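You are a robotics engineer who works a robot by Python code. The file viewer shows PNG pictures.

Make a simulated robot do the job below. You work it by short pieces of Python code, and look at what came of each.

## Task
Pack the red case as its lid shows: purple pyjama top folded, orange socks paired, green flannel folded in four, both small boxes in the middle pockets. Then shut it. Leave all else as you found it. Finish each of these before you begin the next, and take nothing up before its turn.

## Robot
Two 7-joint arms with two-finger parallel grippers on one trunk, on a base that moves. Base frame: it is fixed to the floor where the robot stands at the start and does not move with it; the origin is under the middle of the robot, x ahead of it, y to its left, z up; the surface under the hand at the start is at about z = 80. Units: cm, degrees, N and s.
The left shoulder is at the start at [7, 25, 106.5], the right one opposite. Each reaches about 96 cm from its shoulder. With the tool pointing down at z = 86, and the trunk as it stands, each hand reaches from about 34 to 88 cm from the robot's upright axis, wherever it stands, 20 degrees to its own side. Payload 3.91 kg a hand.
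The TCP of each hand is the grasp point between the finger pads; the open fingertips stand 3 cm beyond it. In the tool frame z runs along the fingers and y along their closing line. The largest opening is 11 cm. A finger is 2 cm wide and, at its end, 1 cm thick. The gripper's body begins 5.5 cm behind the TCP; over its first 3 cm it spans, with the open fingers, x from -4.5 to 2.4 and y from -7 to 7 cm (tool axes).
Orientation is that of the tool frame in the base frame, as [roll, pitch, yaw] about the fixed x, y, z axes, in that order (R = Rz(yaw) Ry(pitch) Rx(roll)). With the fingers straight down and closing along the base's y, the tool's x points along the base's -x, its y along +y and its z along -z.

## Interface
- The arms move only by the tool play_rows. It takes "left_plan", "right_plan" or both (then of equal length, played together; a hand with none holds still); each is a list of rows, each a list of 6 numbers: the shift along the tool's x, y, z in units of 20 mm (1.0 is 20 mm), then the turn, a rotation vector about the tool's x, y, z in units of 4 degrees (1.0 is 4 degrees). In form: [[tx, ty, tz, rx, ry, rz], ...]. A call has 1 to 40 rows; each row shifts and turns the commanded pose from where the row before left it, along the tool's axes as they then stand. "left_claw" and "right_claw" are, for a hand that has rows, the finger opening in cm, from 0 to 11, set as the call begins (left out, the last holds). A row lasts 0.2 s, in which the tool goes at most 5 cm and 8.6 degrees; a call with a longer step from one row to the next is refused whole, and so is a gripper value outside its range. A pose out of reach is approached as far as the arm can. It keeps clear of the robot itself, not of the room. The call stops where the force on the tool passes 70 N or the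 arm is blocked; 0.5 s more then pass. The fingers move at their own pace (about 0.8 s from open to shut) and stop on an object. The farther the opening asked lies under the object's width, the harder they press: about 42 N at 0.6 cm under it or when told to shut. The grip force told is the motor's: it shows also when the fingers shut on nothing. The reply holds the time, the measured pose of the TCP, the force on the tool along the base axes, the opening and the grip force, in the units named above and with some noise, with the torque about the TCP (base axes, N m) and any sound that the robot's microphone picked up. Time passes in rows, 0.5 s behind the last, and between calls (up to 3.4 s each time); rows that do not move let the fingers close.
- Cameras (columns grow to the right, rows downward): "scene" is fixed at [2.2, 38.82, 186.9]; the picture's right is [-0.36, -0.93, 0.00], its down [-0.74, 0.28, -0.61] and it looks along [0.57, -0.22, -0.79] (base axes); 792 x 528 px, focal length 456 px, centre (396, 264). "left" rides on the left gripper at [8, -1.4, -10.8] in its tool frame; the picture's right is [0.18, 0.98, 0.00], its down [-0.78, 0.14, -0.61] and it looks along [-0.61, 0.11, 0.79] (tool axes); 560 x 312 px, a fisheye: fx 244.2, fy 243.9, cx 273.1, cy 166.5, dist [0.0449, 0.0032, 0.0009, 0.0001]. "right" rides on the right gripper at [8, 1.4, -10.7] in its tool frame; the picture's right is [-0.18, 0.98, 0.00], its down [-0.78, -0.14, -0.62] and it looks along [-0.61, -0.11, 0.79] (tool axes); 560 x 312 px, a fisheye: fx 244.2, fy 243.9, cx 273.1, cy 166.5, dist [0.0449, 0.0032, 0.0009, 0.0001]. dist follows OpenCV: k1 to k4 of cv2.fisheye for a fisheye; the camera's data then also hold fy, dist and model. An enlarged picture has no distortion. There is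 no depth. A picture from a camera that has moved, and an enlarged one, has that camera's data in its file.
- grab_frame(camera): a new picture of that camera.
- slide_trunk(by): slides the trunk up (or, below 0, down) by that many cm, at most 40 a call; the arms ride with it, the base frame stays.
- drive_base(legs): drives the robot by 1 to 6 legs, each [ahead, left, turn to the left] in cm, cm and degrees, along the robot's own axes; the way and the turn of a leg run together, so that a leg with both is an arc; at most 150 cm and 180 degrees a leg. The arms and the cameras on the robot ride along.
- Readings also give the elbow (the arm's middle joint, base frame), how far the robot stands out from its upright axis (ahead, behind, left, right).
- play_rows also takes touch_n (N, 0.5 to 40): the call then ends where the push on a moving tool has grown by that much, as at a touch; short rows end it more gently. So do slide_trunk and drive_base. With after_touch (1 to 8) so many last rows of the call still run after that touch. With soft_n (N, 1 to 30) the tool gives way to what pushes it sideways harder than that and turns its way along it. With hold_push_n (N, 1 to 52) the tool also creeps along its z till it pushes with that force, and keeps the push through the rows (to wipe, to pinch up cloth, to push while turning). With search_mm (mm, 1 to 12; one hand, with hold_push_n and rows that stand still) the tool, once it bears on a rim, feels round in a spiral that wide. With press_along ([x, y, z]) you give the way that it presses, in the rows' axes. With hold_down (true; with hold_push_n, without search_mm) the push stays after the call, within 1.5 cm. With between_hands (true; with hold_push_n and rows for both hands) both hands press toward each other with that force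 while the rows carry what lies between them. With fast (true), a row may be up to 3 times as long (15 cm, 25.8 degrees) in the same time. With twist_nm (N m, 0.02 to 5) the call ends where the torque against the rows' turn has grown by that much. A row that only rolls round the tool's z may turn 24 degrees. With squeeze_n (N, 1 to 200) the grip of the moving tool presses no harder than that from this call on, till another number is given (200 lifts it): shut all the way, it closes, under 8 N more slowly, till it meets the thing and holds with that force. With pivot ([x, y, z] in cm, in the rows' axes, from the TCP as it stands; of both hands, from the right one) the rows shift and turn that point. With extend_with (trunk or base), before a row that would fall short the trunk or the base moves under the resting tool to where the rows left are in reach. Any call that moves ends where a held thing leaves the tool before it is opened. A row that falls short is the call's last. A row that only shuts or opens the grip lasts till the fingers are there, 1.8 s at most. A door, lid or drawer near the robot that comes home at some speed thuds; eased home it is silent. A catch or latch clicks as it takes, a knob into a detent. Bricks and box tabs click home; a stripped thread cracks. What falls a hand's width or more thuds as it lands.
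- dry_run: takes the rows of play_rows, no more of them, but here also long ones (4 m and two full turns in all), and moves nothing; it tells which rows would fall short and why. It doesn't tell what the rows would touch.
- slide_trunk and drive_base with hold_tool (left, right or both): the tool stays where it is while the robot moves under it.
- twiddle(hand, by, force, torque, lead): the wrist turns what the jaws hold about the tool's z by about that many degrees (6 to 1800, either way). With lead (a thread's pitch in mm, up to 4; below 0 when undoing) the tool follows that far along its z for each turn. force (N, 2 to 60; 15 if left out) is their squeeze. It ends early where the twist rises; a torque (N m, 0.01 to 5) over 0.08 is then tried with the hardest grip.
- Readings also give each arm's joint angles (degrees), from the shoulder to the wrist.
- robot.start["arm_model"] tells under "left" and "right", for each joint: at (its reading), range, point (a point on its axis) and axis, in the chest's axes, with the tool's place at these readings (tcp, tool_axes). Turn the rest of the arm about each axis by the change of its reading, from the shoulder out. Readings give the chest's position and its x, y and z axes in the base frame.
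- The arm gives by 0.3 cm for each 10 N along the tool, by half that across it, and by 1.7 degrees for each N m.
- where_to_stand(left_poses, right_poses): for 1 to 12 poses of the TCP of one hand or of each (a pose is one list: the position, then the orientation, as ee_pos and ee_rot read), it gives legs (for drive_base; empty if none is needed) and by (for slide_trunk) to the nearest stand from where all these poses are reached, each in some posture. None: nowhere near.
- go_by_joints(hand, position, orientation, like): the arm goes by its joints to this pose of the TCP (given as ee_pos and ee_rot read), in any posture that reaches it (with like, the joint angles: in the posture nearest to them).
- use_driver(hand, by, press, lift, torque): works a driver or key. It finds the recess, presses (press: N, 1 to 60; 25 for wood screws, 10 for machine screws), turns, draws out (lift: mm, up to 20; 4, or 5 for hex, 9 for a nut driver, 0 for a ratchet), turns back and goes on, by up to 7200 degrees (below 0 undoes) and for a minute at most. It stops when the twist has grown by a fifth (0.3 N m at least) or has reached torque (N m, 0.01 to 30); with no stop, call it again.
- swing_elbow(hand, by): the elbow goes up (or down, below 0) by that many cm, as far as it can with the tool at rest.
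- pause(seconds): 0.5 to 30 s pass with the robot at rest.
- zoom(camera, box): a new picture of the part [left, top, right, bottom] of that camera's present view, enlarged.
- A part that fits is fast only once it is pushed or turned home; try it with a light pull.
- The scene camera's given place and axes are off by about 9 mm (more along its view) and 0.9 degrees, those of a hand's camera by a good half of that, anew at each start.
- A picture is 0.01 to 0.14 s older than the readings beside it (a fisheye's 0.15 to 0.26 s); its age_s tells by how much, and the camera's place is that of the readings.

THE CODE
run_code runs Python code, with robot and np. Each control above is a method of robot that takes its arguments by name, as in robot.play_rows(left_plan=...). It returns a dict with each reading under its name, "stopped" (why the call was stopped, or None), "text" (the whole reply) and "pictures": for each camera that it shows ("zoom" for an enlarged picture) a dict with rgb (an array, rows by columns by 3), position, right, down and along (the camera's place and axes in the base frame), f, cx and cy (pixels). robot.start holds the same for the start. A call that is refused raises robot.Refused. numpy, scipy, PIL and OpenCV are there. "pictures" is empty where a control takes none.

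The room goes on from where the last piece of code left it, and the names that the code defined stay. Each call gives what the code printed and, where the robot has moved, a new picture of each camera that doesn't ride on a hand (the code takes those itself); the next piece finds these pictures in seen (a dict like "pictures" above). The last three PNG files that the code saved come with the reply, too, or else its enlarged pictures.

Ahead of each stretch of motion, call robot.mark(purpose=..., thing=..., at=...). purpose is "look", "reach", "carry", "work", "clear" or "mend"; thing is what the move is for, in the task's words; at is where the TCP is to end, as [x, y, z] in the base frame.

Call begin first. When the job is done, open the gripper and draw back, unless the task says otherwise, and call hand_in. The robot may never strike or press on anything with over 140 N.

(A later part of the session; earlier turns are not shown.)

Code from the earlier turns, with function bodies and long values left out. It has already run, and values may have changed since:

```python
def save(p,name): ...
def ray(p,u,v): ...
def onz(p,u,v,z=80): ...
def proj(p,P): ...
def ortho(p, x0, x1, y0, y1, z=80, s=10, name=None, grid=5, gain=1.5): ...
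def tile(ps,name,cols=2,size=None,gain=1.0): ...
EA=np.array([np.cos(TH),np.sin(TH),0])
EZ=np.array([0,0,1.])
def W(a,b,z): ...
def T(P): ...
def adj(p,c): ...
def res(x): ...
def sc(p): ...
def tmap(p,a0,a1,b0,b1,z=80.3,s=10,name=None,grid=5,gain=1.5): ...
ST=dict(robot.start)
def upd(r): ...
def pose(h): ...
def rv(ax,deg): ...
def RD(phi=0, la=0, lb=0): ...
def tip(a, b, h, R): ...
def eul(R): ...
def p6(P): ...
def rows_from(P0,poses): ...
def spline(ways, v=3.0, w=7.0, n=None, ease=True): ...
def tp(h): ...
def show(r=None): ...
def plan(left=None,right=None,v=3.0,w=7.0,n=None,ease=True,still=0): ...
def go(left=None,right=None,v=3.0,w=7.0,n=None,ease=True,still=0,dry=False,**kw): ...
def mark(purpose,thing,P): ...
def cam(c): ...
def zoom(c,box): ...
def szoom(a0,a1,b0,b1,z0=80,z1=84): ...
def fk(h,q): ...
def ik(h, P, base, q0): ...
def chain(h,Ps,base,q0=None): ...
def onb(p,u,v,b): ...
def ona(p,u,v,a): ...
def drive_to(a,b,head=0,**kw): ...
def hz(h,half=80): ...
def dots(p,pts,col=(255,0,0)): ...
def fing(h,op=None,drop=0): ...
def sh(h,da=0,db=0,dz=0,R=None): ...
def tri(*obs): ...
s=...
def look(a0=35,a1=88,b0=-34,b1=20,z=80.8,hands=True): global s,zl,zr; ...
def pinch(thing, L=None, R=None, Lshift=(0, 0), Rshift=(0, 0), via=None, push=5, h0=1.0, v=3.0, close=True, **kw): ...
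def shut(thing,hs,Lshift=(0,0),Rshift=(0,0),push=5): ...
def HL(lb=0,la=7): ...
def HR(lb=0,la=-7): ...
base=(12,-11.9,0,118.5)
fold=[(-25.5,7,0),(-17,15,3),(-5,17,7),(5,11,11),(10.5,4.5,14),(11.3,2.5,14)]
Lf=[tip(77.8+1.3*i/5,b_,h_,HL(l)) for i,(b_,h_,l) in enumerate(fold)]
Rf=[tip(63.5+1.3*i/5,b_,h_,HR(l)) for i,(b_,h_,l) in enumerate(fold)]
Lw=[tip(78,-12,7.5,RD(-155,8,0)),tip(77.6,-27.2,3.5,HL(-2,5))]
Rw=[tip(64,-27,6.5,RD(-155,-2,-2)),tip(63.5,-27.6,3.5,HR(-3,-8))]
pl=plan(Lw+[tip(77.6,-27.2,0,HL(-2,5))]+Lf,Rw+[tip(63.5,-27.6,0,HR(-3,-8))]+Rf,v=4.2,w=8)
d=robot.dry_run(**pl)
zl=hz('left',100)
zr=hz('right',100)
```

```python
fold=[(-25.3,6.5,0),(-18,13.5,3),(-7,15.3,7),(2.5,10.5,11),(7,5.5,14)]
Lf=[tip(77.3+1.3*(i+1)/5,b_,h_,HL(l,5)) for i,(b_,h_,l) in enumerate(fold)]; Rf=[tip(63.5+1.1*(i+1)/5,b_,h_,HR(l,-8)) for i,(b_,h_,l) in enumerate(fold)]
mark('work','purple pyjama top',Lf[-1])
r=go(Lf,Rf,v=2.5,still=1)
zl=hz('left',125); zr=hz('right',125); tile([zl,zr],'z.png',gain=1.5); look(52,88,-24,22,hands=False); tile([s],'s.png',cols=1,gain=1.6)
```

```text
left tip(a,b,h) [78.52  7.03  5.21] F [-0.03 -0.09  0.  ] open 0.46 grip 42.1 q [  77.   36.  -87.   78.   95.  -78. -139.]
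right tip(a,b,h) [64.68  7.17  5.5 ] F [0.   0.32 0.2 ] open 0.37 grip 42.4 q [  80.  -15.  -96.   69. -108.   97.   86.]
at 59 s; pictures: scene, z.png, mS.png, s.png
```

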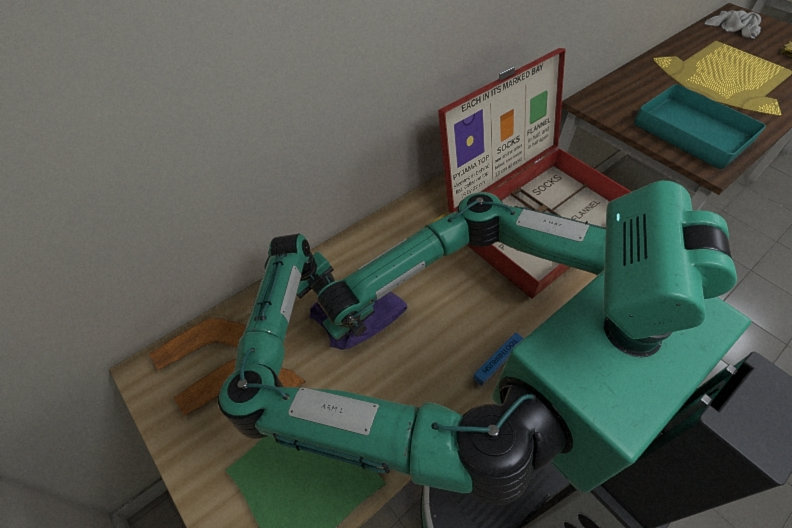

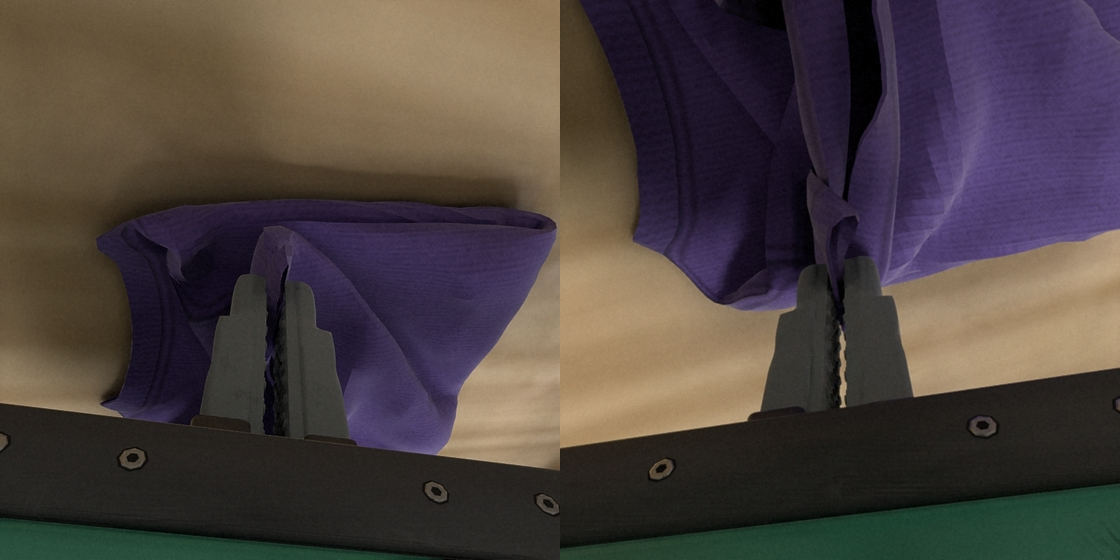

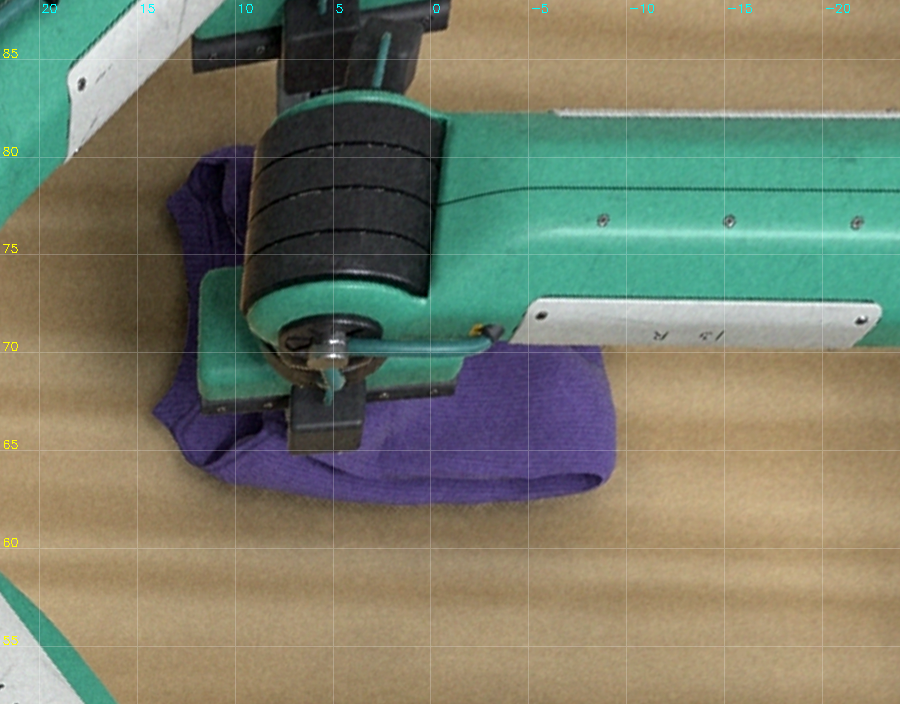

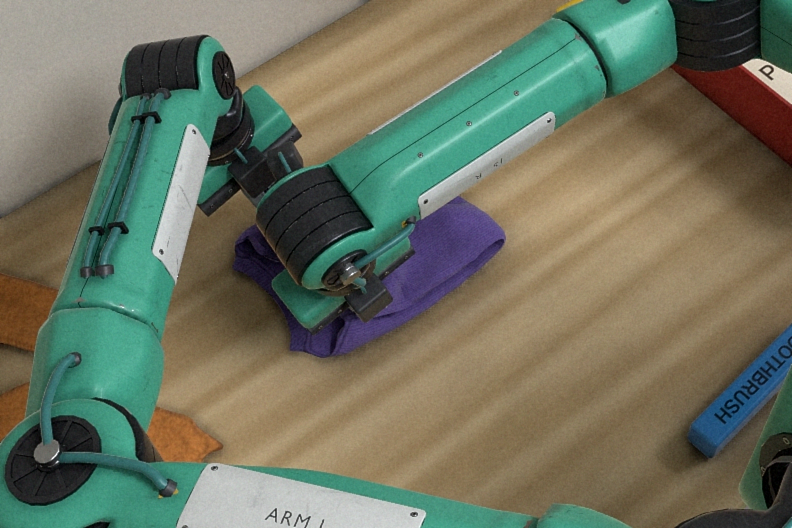

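```python
mark('work','purple pyjama top',tip(78.7,9.4,2,HL(14,5)))
r=go([tip(78.7,9.0,3.2,HL(14,5)),tip(78.7,9.5,1.9,HL(14,5))],[tip(64.5,9.0,3.2,HR(14,-8)),tip(64.5,9.5,1.9,HR(14,-8))],n=4)
mark('clear','purple pyjama top',tip(78.7,11.5,5.5,HL(4,5)))
r=go([tip(78.7,10,2.3,HL(14,5)),tip(78.5,11.7,5.5,HL(4,5))],[tip(64.5,10,2.3,HR(14,-8)),tip(64.8,11.7,5.5,HR(4,-8))],n=5,left_claw=5.5,right_claw=5.5,squeeze_n=200,still=1)
zl=hz('left',110); zr=hz('right',110); tile([dots(zl,fing('left',drop=5.2)),dots(zr,fing('right',drop=5.2))],'z.png',gain=1.6); look(52,88,-24,22,hands=False)
```

```text
left tip(a,b,h) [78.69  9.48  1.88] F [-0.38 -0.5   0.4 ] open 0.46 grip 41.7 q [  75.   38.  -88.   76.   94.  -75. -143.]
right tip(a,b,h) [64.44  9.48  1.9 ] F [-0.41 -0.28  1.4 ] open 0.4 grip 41.8 q [  76.  -19.  -98.   62. -109.   94.   84.]
left tip(a,b,h) [78.51 11.73  5.53] F [-0.09  0.03  0.1 ] open 5.52 grip 0.1 q [  80.   38.  -90.   79.   90.  -83. -138.]
right tip(a,b,h) [64.84 11.66  5.5 ] F [-0.03  0.22  0.1 ] open 5.52 grip 0.1 q [  78.  -16.  -93.   67. -109.   89.   85.]
at 62 s; pictures: scene, z.png, mS.png
```

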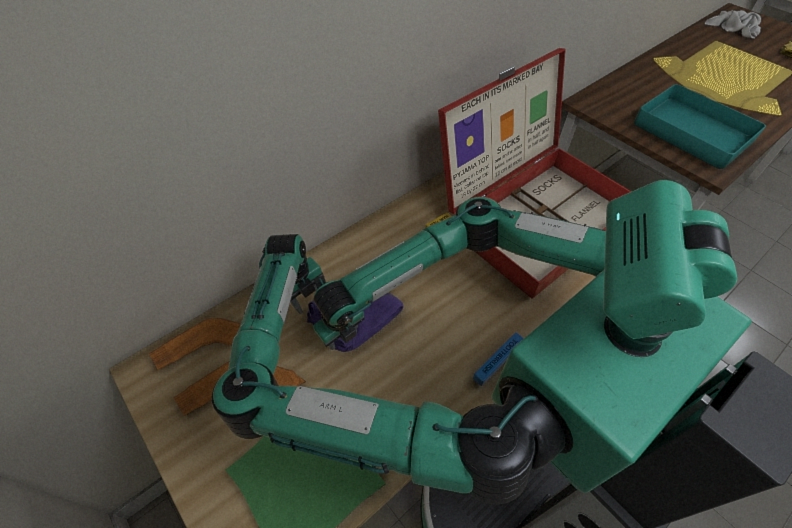

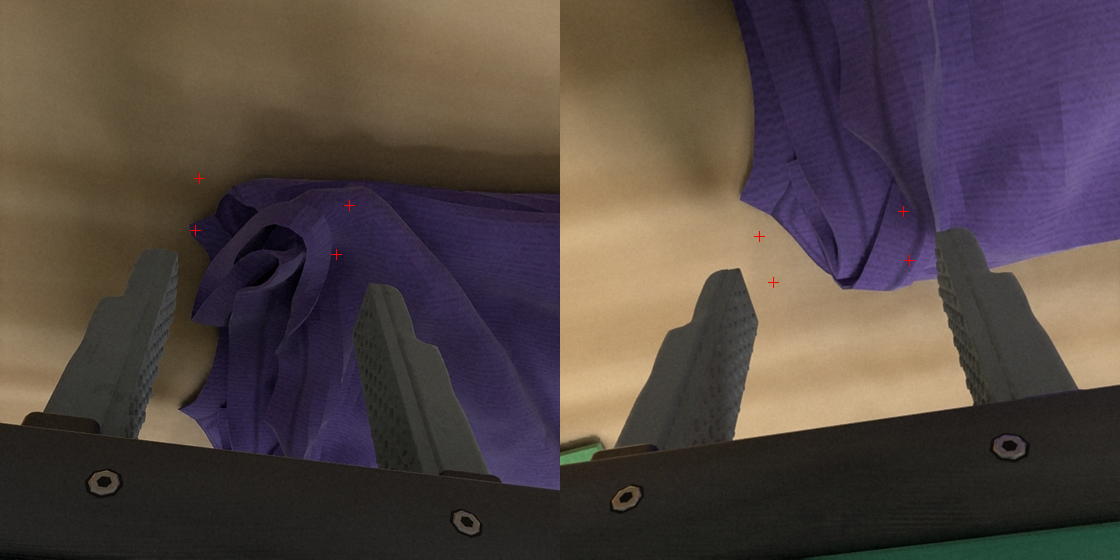

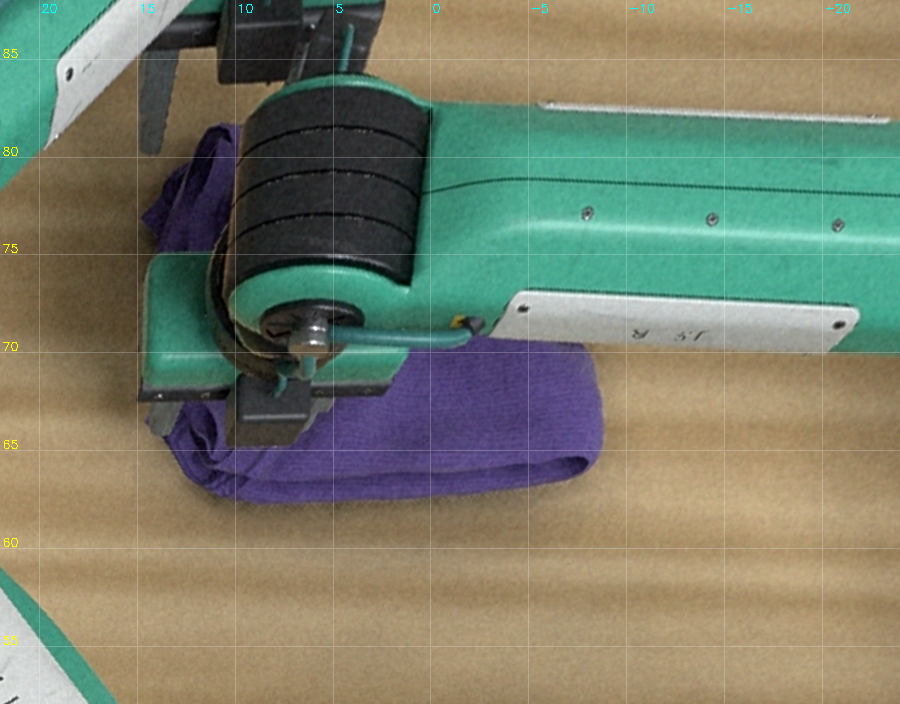

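```python
r=pinch('purple pyjama top',L=(78.5,11.3,HL(5,5)),R=(65.1,11.3,HR(5,-8.5)),h0=1.0,close=False,v=2.2)
zl=hz('left',100); zr=hz('right',100); tile([zl,zr],'z.png',gain=1.8)
```

```text
left tip(a,b,h) [78.49 11.32  1.07] F [-0.38 -0.19  0.8 ] open 5.52 grip 0.1 q [  77.   36.  -92.   76.   89.  -79. -140.]
right tip(a,b,h) [65.12 11.32  1.06] F [-0.76  0.89  2.9 ] open 5.52 grip 0.0 q [  75.  -17.  -97.   64. -111.   86.   84.]
left tip(a,b,h) [78.44 11.24  0.63] F [-0.35  0.22  3.5 ] open 5.52 grip 0.1 q [  77.   36.  -92.   76.   89.  -79. -140.]
right tip(a,b,h) [65.06 11.32  0.92] F [-0.54  0.6   4.4 ] open 5.52 grip 0.1 q [  75.  -17.  -97.   64. -112.   86.   84.]
at 65 s; pictures: scene, z.png
```

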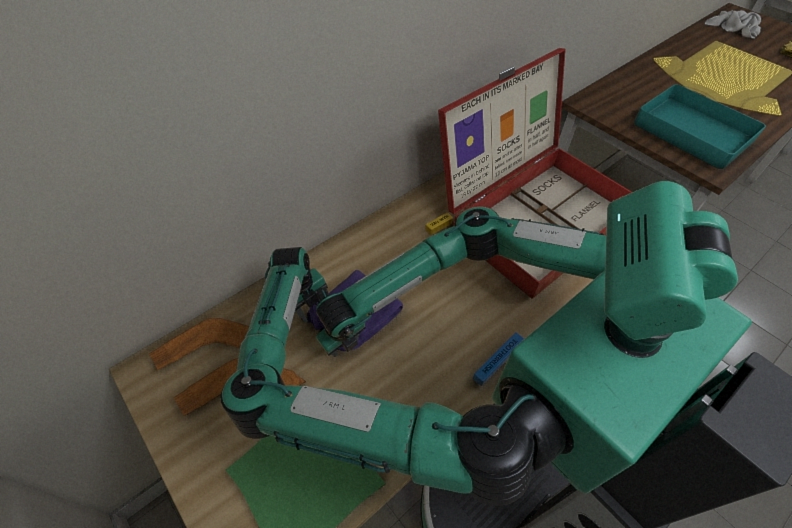

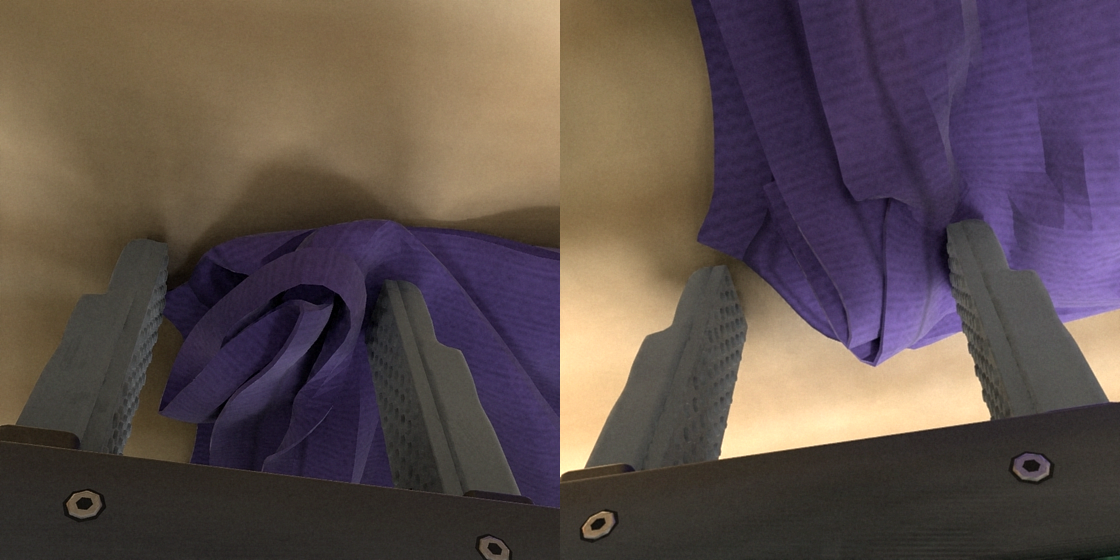

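```python
mark('work','purple pyjama top',sh('left',0,-2,0))
r=go([sh('left',0,0,0,HL(7,5))],[sh('right',0,0,0,HR(9,-8.5))],n=2,still=3,hold_push_n=7)
r=go([sh('left',0,-2,0)],[sh('right',0,-2,0)],n=4,still=4,hold_push_n=6,squeeze_n=7,left_claw=0,right_claw=0)
r=upd(robot.play_rows(left_plan=[[0.]*6]*1,right_plan=[[0.]*6]*1,squeeze_n=200,left_claw=0,right_claw=0)); show(r)
zl=hz('left',100); zr=hz('right',100); tile([zl,zr],'z.png',gain=1.8); look(52,88,-24,22,hands=False)
```

```text
left tip(a,b,h) [78.43 11.21  0.51] F [-0.31  1.9   7.  ] open 5.52 grip 0.2 q [  76.   36.  -91.   76.   90.  -77. -141.]
right tip(a,b,h) [65.09 11.31  0.96] F [-0.   -1.58  5.8 ] open 5.5 grip 0.1 q [  75.  -20.  -98.   61. -111.   89.   83.]
left tip(a,b,h) [78.47  9.03  0.69] F [ 0.12 -0.57  8.1 ] open 1.69 grip 5.4 q [  76.   35.  -91.   76.   89.  -78. -140.]
right tip(a,b,h) [65.15  9.18  0.91] F [-0.67 -1.36  8.1 ] open 1.87 grip 5.0 q [  76.  -16.  -98.   65. -110.   89.   85.]
left tip(a,b,h) [78.46  9.09  0.78] F [-0.22 -0.35  8.3 ] open 0.81 grip 26.5 q [  76.   35.  -90.   76.   90.  -78. -140.]
right tip(a,b,h) [65.14  9.2   1.04] F [-0.32 -1.58  9.7 ] open 0.79 grip 26.0 q [  76.  -16.  -98.   65. -111.   89.   85.]
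at 71 s; pictures: scene, z.png, mS.png
```

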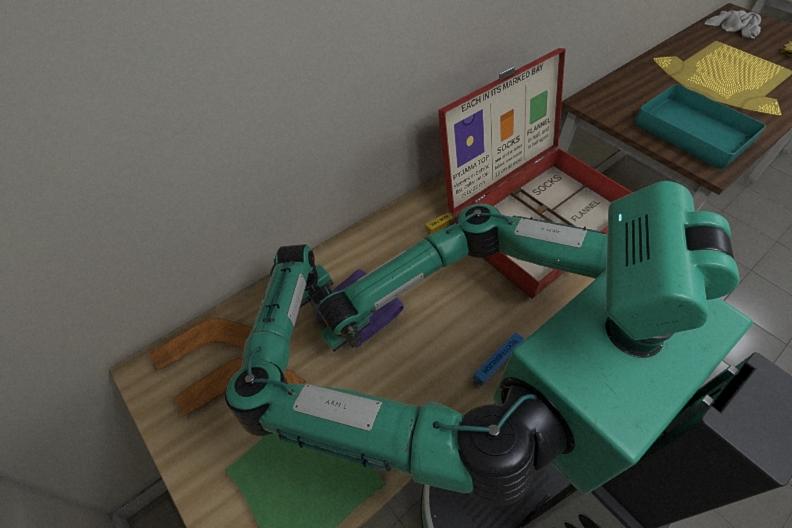

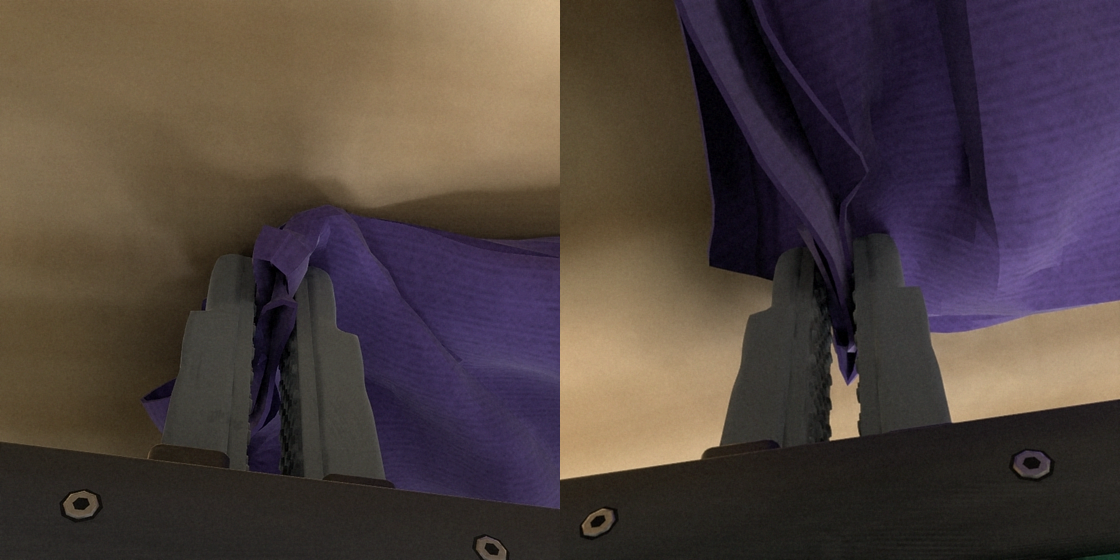

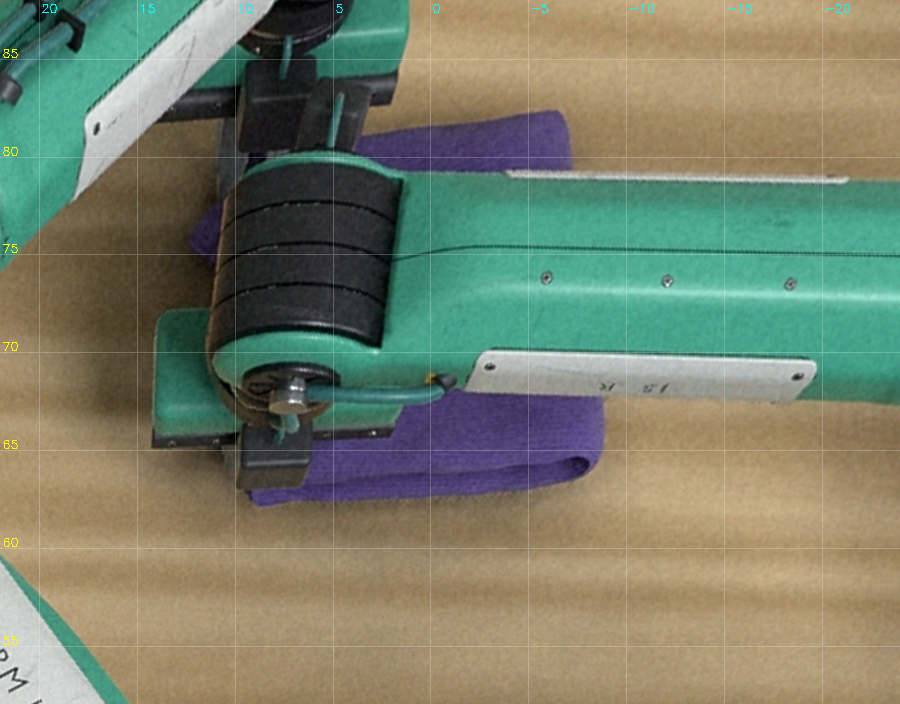

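```python
mark('carry','purple pyjama top',tip(78.3,7.5,8,HL(3,5)))
r=go([tip(78.3,7.5,8,HL(3,5))],[tip(64.9,7.5,8.2,HR(3,-8.5))],v=2.2,still=1)
zl=hz('left',125); zr=hz('right',125); tile([zl,zr],'z.png',gain=1.8); s=szoom(55,85,-12,18,80,92); tile([s],'s.png',cols=1,gain=1.8)
```

```text
left tip(a,b,h) [78.27  7.61  7.56] F [-0.38 -0.19 -0.3 ] open 0.73 grip 23.3 q [  82.   33.  -91.   79.   90.  -86. -134.]
right tip(a,b,h) [64.92  7.59  7.78] F [-0.32  0.32  0.  ] open 0.77 grip 24.9 q [  80.   -9.  -92.   78. -108.   90.   87.]
at 73 s; pictures: scene, z.png, s.png
```

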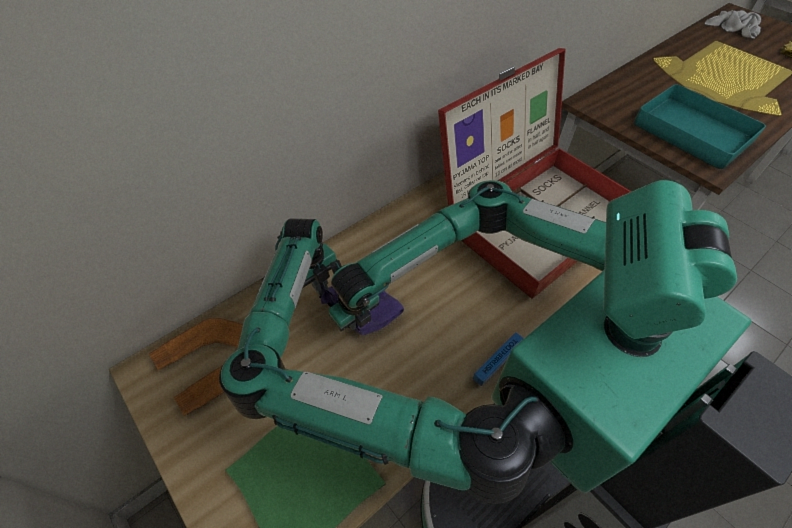

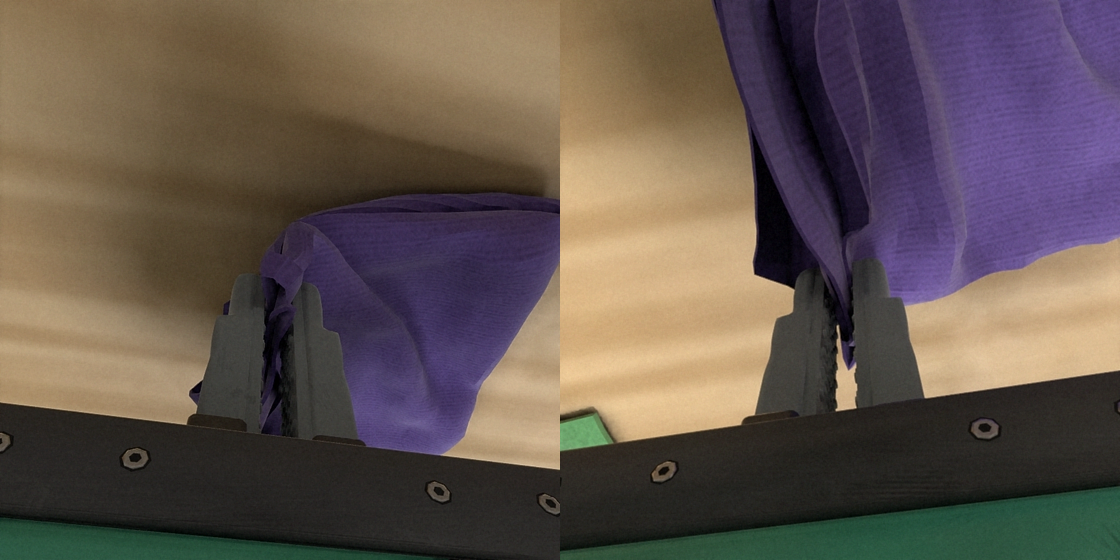

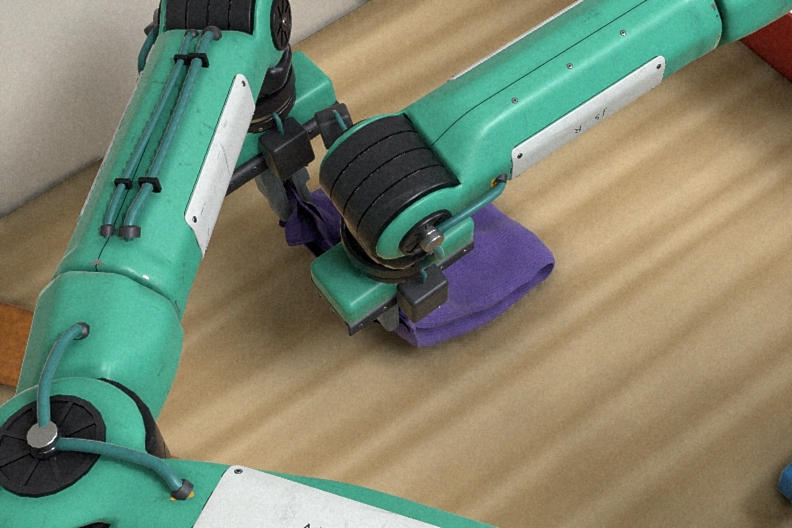

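```python
def pair(a,b,h,psi,lean=0,half=6.75):
    # psi=0: left far / right near; psi=90: left at +b. lean: toward the hem side of the packet
    Rz=rv(EZ,psi); out=[]
    for sgn,R0,dh in((1,HL(-lean,5),0),(-1,HR(-lean,-8.5),.2)):
        c=T(Rz@EA*half*sgn); out.append(tip(a+c[0],b+c[1],h+dh,Rz@R0))
    return out
ws=[pair(70.5,2,17,3),pair(65,-5,27,35),pair(57,-11,31,75),pair(55,-12,31,90)]
Lw=[w[0] for w in ws]; Rw=[w[1] for w in ws]
d=robot.dry_run(**plan(Lw,Rw,v=2.6,w=6)); print(d['text'])
lay=[pair(48,-51.5,20,90),pair(53,-51.5,17.3,90,4),pair(59,-51.5,13.3,90,10),pair(63.5,-51.5,7.5,90,15),pair(65,-51.5,3.2,90,18)]
q=chain('left',Lw,base); chain('left',[w[0] for w in lay],(5,-51.5,0,118.5),q)
q=chain('right',Rw,base); chain('right',[w[1] for w in lay],(5,-51.5,0,118.5),q)
if 'every row' in d['text']:
    mark('carry','purple pyjama top',lay[-1][0])
    r=go(Lw,Rw,v=2.6,w=6,still=1)
    zl=hz('left',125); zr=hz('right',125); tile([zl,zr],'z.png',gain=1.8); s=szoom(45,70,-25,2,85,115); tile([s],'s.png',cols=1,gain=1.8)
```

```text
every row is in reach
left [ 77.5    2.37 100.09] [  90.   28.  -89.   81.   94.  -94. -125.] err 0.00
left [ 70.74  -0.98 110.09] [ 98.  31. -86.  93. 103. -97. -81.] err 0.00
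left [ 58.81  -4.23 114.09] [107.  33. -87. 113. 110. -91. -24.] err 0.00
left [ 55.    -4.99 114.09] [109.  33. -87. 119. 111. -88.  -3.] err 0.00
left [ 48.   -44.49 103.09] [100.  34. -95. 124.  97. -81.  -1.] err 0.00
left [ 53.21 -44.49 100.38] [ 96.  32. -97. 113.  99. -81. -10.] err 0.00
left [ 59.52 -44.49  96.34] [ 91.  28. -97.  98. 102. -82. -23.] err 0.00
left [ 64.28 -44.5   90.49] [ 86.  23. -99.  82. 103. -83. -33.] err 0.00
left [ 65.93 -44.5   86.14] [ 82.  20. -99.  74. 104. -83. -39.] err 0.00
right [ 63.32   1.62 100.27] [  86.    1.  -85.   91. -102.   94.   87.] err 0.00
right [ 59.11  -9.13 110.27] [ 91.  17. -75. 110. -91. 100.  58.] err 0.00
right [ 55.14 -17.95 114.27] [ 89.  29. -65. 120. -80. 104.  18.] err 0.00
right [ 55.   -19.19 114.27] [ 87.  31. -63. 120. -78. 105.   2.] err 0.00
right [ 48.   -58.69 103.27] [ 77.  33. -70. 125. -91.  98.  -1.] err 0.00
right [ 53.21 -58.69 100.56] [ 75.  32. -72. 114. -92.  97. -11.] err 0.00
right [ 59.52 -58.69  96.52] [ 73.  29. -73.  98. -91.  96. -23.] err 0.00
right [ 64.28 -58.68  90.67] [ 71.  24. -75.  83. -91.  95. -33.] err 0.00
right [ 65.93 -58.67  86.32] [ 68.  21. -77.  75. -91.  94. -39.] err 0.00
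left tip(a,b,h) [54.91 -5.37 30.86] F [-0.03 -1.04 -0.3 ] open 0.7 grip 22.1 q [106.  32. -84. 120. 109. -91.  -1.]
right tip(a,b,h) [ 54.88 -18.81  31.1 ] F [-0.06  1.08 -0.2 ] open 0.73 grip 22.9 q [ 92.  33. -67. 122. -76. 100.   1.]
at 79 s; pictures: scene, z.png, s.png
```

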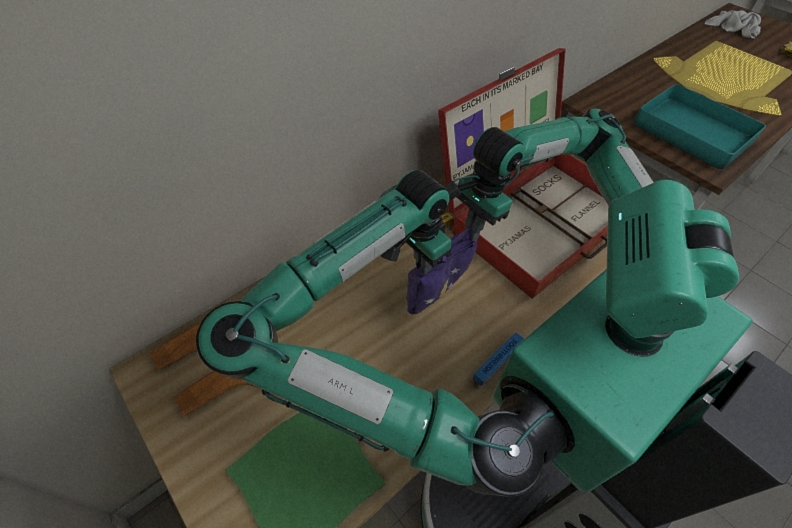

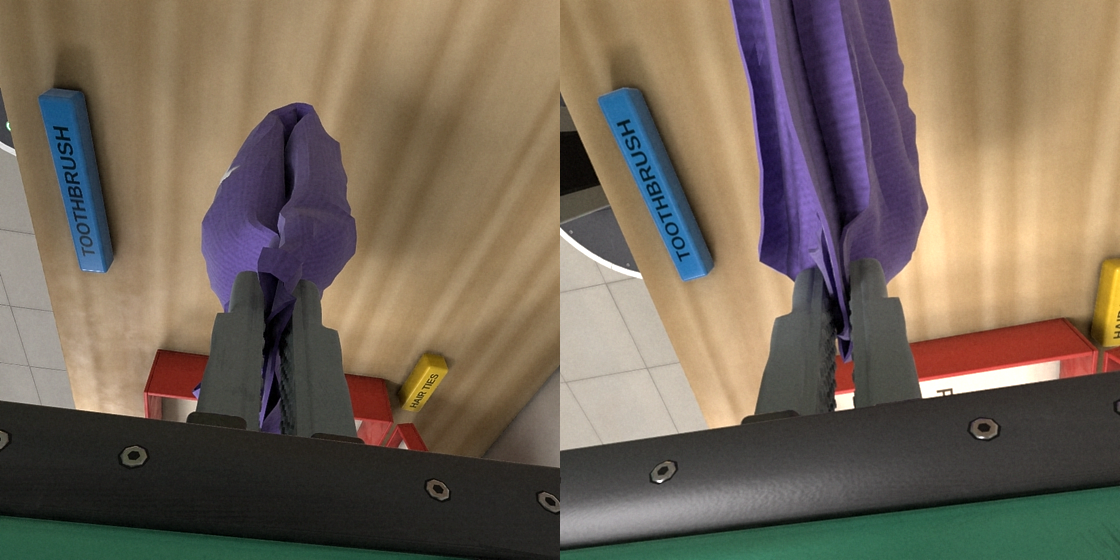

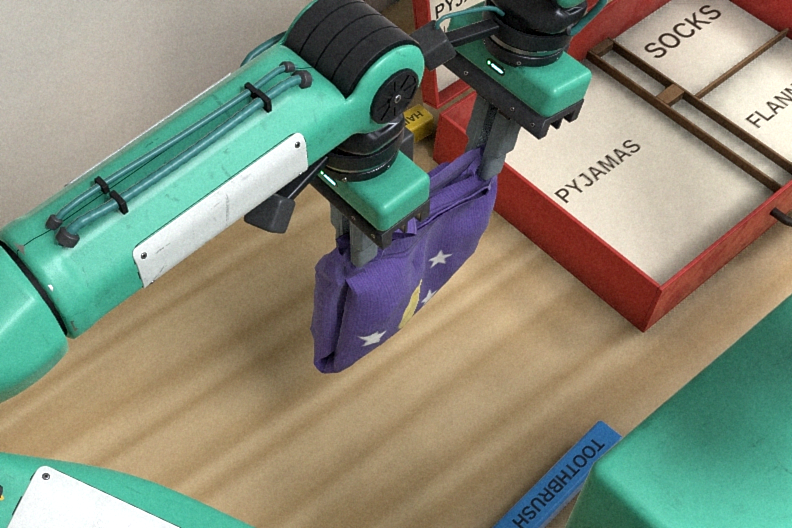

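```python
print(tri((zl,297,104),(s,322,372)))
mark('carry','purple pyjama top',tip(48,-45,31,RD()))
r=drive_to(5,-51.2); show(r); print(T(np.r_[ST['robot x, y, heading'][:2],0]),ST['robot x, y, heading'])
zl=hz('left',125); zr=hz('right',125); tile([zl,zr],'z.png',gain=1.5); s=szoom(42,78,-68,-36,80,112); tile([s],'s.png',cols=1,gain=1.8)
```

```text
[55.17 -2.54 14.27  0.05]
left tip(a,b,h) [ 47.67 -45.28  30.88] F [-0.1  -1.23 -0.3 ] open 0.7 grip 21.9 q [106.  33. -84. 120. 109. -91.  -1.]
right tip(a,b,h) [ 47.54 -58.73  31.14] F [-0.09  1.3   0.  ] open 0.73 grip 22.9 q [ 92.  33. -67. 122. -76. 100.   1.]
[  4.57 -51.26   0.  ] [20.68, -47.13, 18.0]
at 83 s; pictures: scene, z.png, s.png
```

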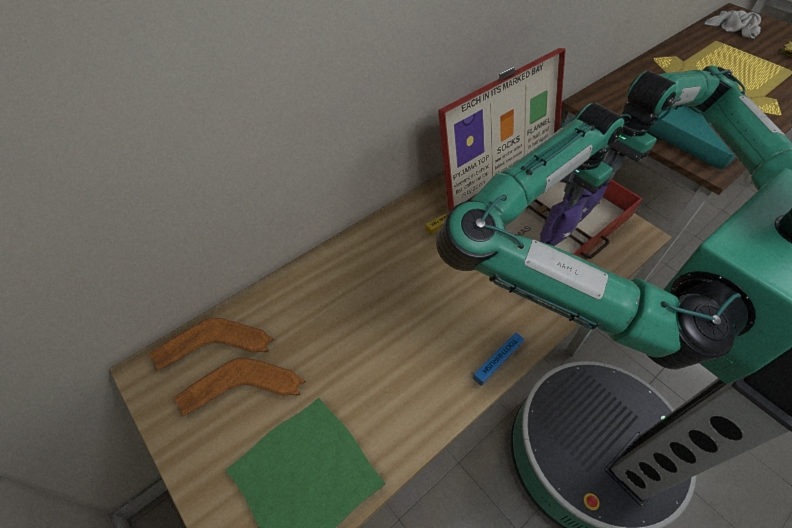

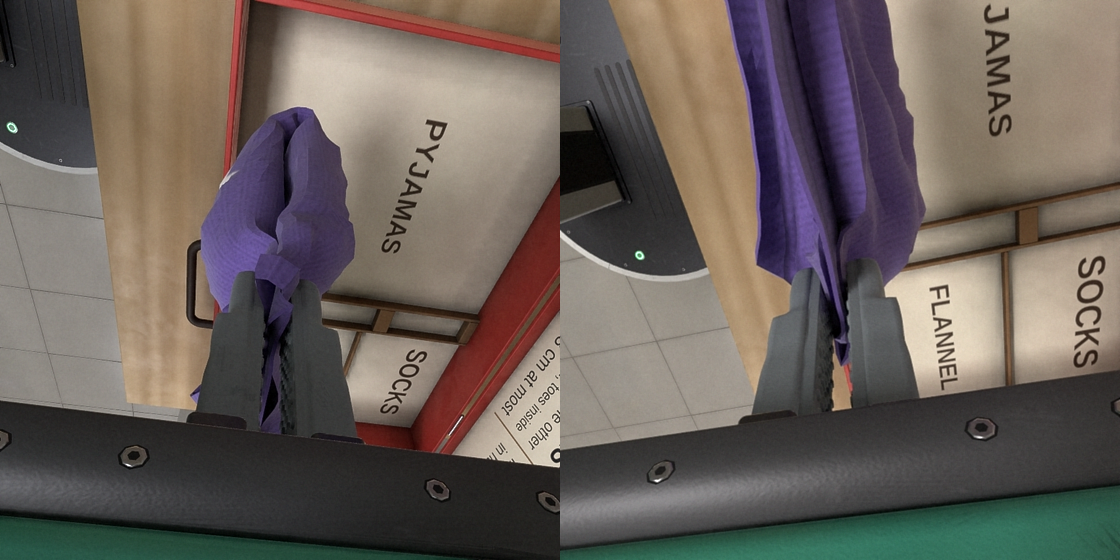

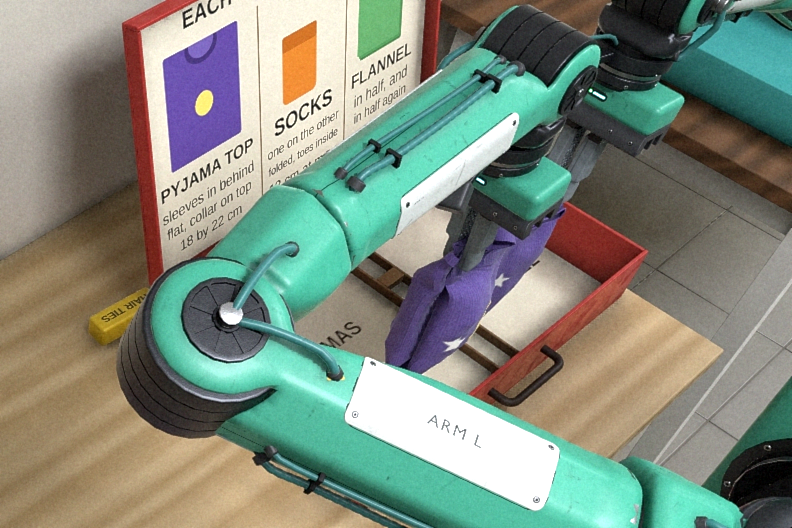

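```python
lay=[pair(48.5,-51.9,21.5,90,0,6.6),pair(50.5,-51.9,17.4,90,2,6.6),pair(55.5,-51.9,15.2,90,6,6.6),pair(60.5,-51.9,11.2,90,11,6.6),pair(64,-51.9,6.8,90,15,6.6),pair(65.3,-51.9,3.6,90,18,6.6)]
Lw=[w[0] for w in lay]; Rw=[w[1] for w in lay]
d=robot.dry_run(**plan(Lw,Rw,v=2.2,w=6)); print(d['text'])
if 'every row' in d['text']:
    mark('carry','purple pyjama top',Lw[-1])
    r=go(Lw,Rw,v=2.2,w=6,still=1)
    zl=hz('left',125); zr=hz('right',125); tile([zl,zr],'z.png',gain=1.5); s=szoom(42,78,-68,-36,80,92); tile([s],'s.png',cols=1,gain=1.8)
```

```text
every row is in reach
left tip(a,b,h) [ 65.25 -45.22   3.59] F [-0.03 -0.73  0.4 ] open 0.7 grip 21.7 q [ 81.  20. -97.  74. 102. -85. -37.]
right tip(a,b,h) [ 65.34 -58.38   3.8 ] F [0.38 0.5  0.7 ] open 0.7 grip 21.9 q [ 72.  21. -81.  75. -88.  92. -40.]
at 88 s; pictures: scene, z.png, s.png
```

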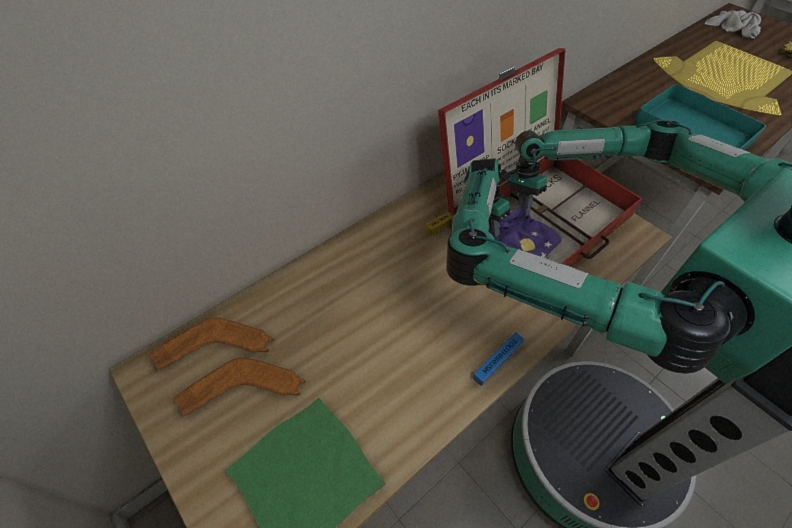

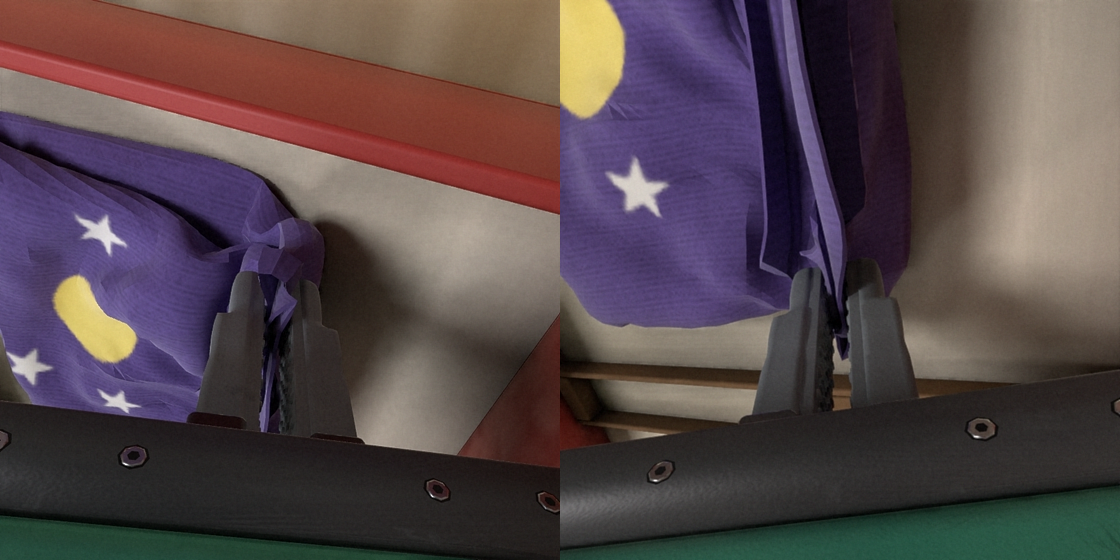

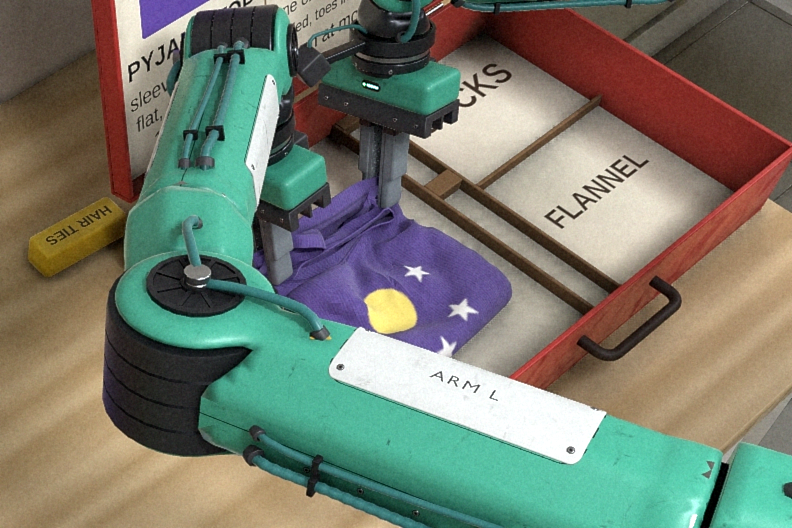

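```python
print(T(onz(s,510,290,82)),T(onz(s,460,345,82)))
ws=[pair(65.8,-51.9,3.3,90,17,6.6),pair(67.3,-51.9,3.4,90,12,6.6),pair(69,-51.9,5.2,90,6,6.6),pair(67,-51.9,13,90,0,7.2)]
mark('clear','purple pyjama top',ws[-1][0])
r=go([w[0] for w in ws],[w[1] for w in ws],v=1.7,w=4,left_claw=3.6,right_claw=3.6,still=1)
zl=hz('left',125); zr=hz('right',125); tile([zl,zr],'z.png',gain=1.5); s=szoom(42,78,-68,-36,80,88); tile([s],'s.png',cols=1,gain=1.8)
```

```text
[ 51.54 -60.01  82.  ] [ 50.42 -51.95  82.  ]
left tip(a,b,h) [ 67.09 -44.69  12.92] F [-0.03 -0.09 -0.1 ] open 3.61 grip 0.0 q [ 90.  26. -95.  89.  93. -81. -27.]
right tip(a,b,h) [ 66.98 -59.16  13.19] F [0.   0.32 0.1 ] open 3.61 grip 0.1 q [ 79.  28. -79.  91. -96.  89. -30.]
at 91 s; pictures: scene, z.png, s.png
```

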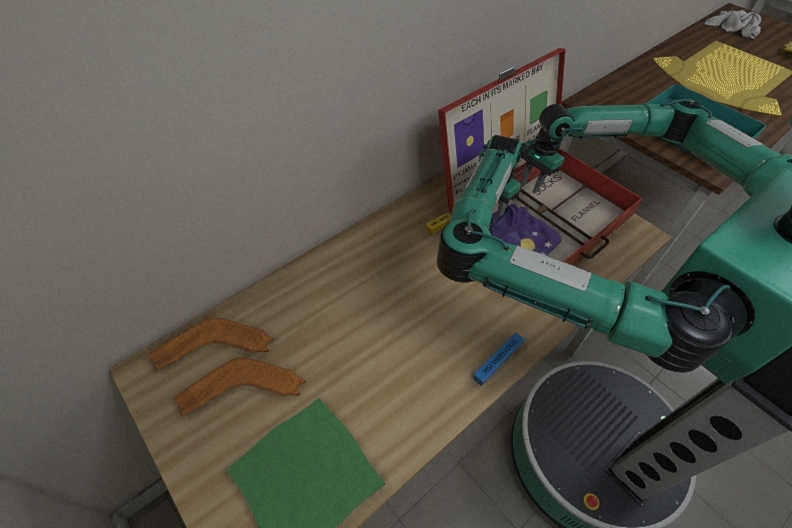

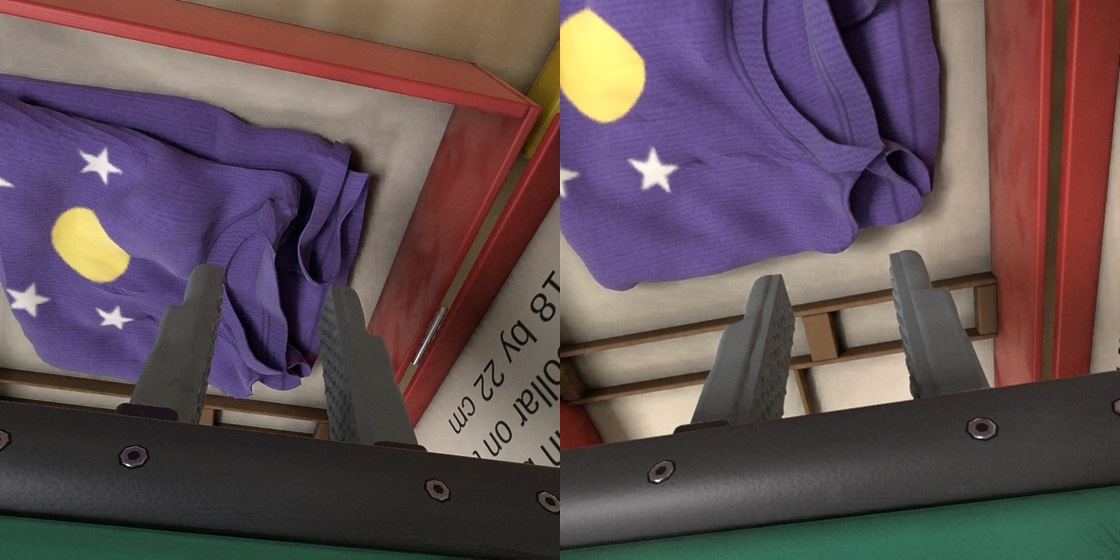

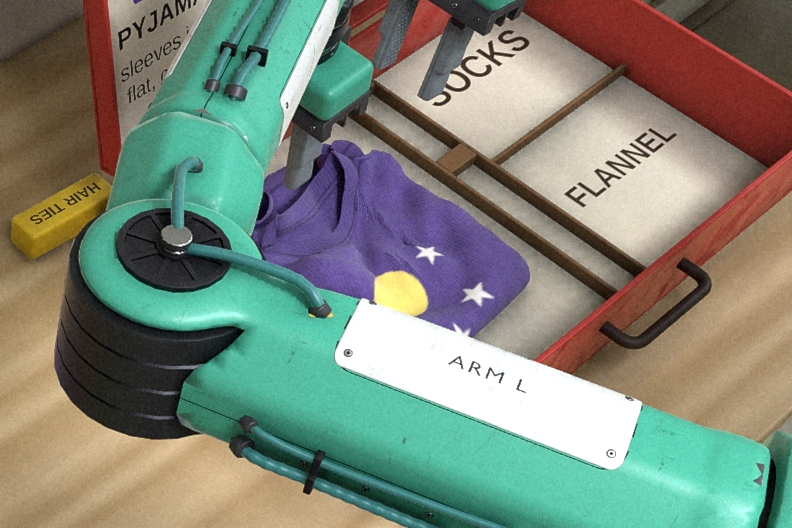

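```python
A=zoom('left',[70,0,350,230]); B=zoom('right',[100,0,350,200])
A2=zoom('left',[40,20,330,290]); 
tile([A,B],'z.png',gain=1.5)
tile([tmap(A,44,78,-68,-36,82.5,20,grid=5),tmap(B,44,78,-68,-36,82.5,20,grid=5)],'m.png')
print(tri((zl,98,165),(s,340,330)))
print('starR',tri((zl,113,317),(zr,95,168)),tri((zl,113,317),(s,428,254)))
print('cornerR',tri((zl,250,398),(zr,290,250)),'neckR',tri((zl,285,375),(zr,325,148)))
```

```text
[ 57.21 -45.04   1.56   0.6 ]
starR [ 57.86 -54.1    3.92   0.15] [ 57.45 -54.62   3.12   0.17]
cornerR [ 67.18 -59.8    4.11   0.04] neckR [ 69.27 -55.02   6.     0.26]
at 91 s; pictures: z.png, m.png
```

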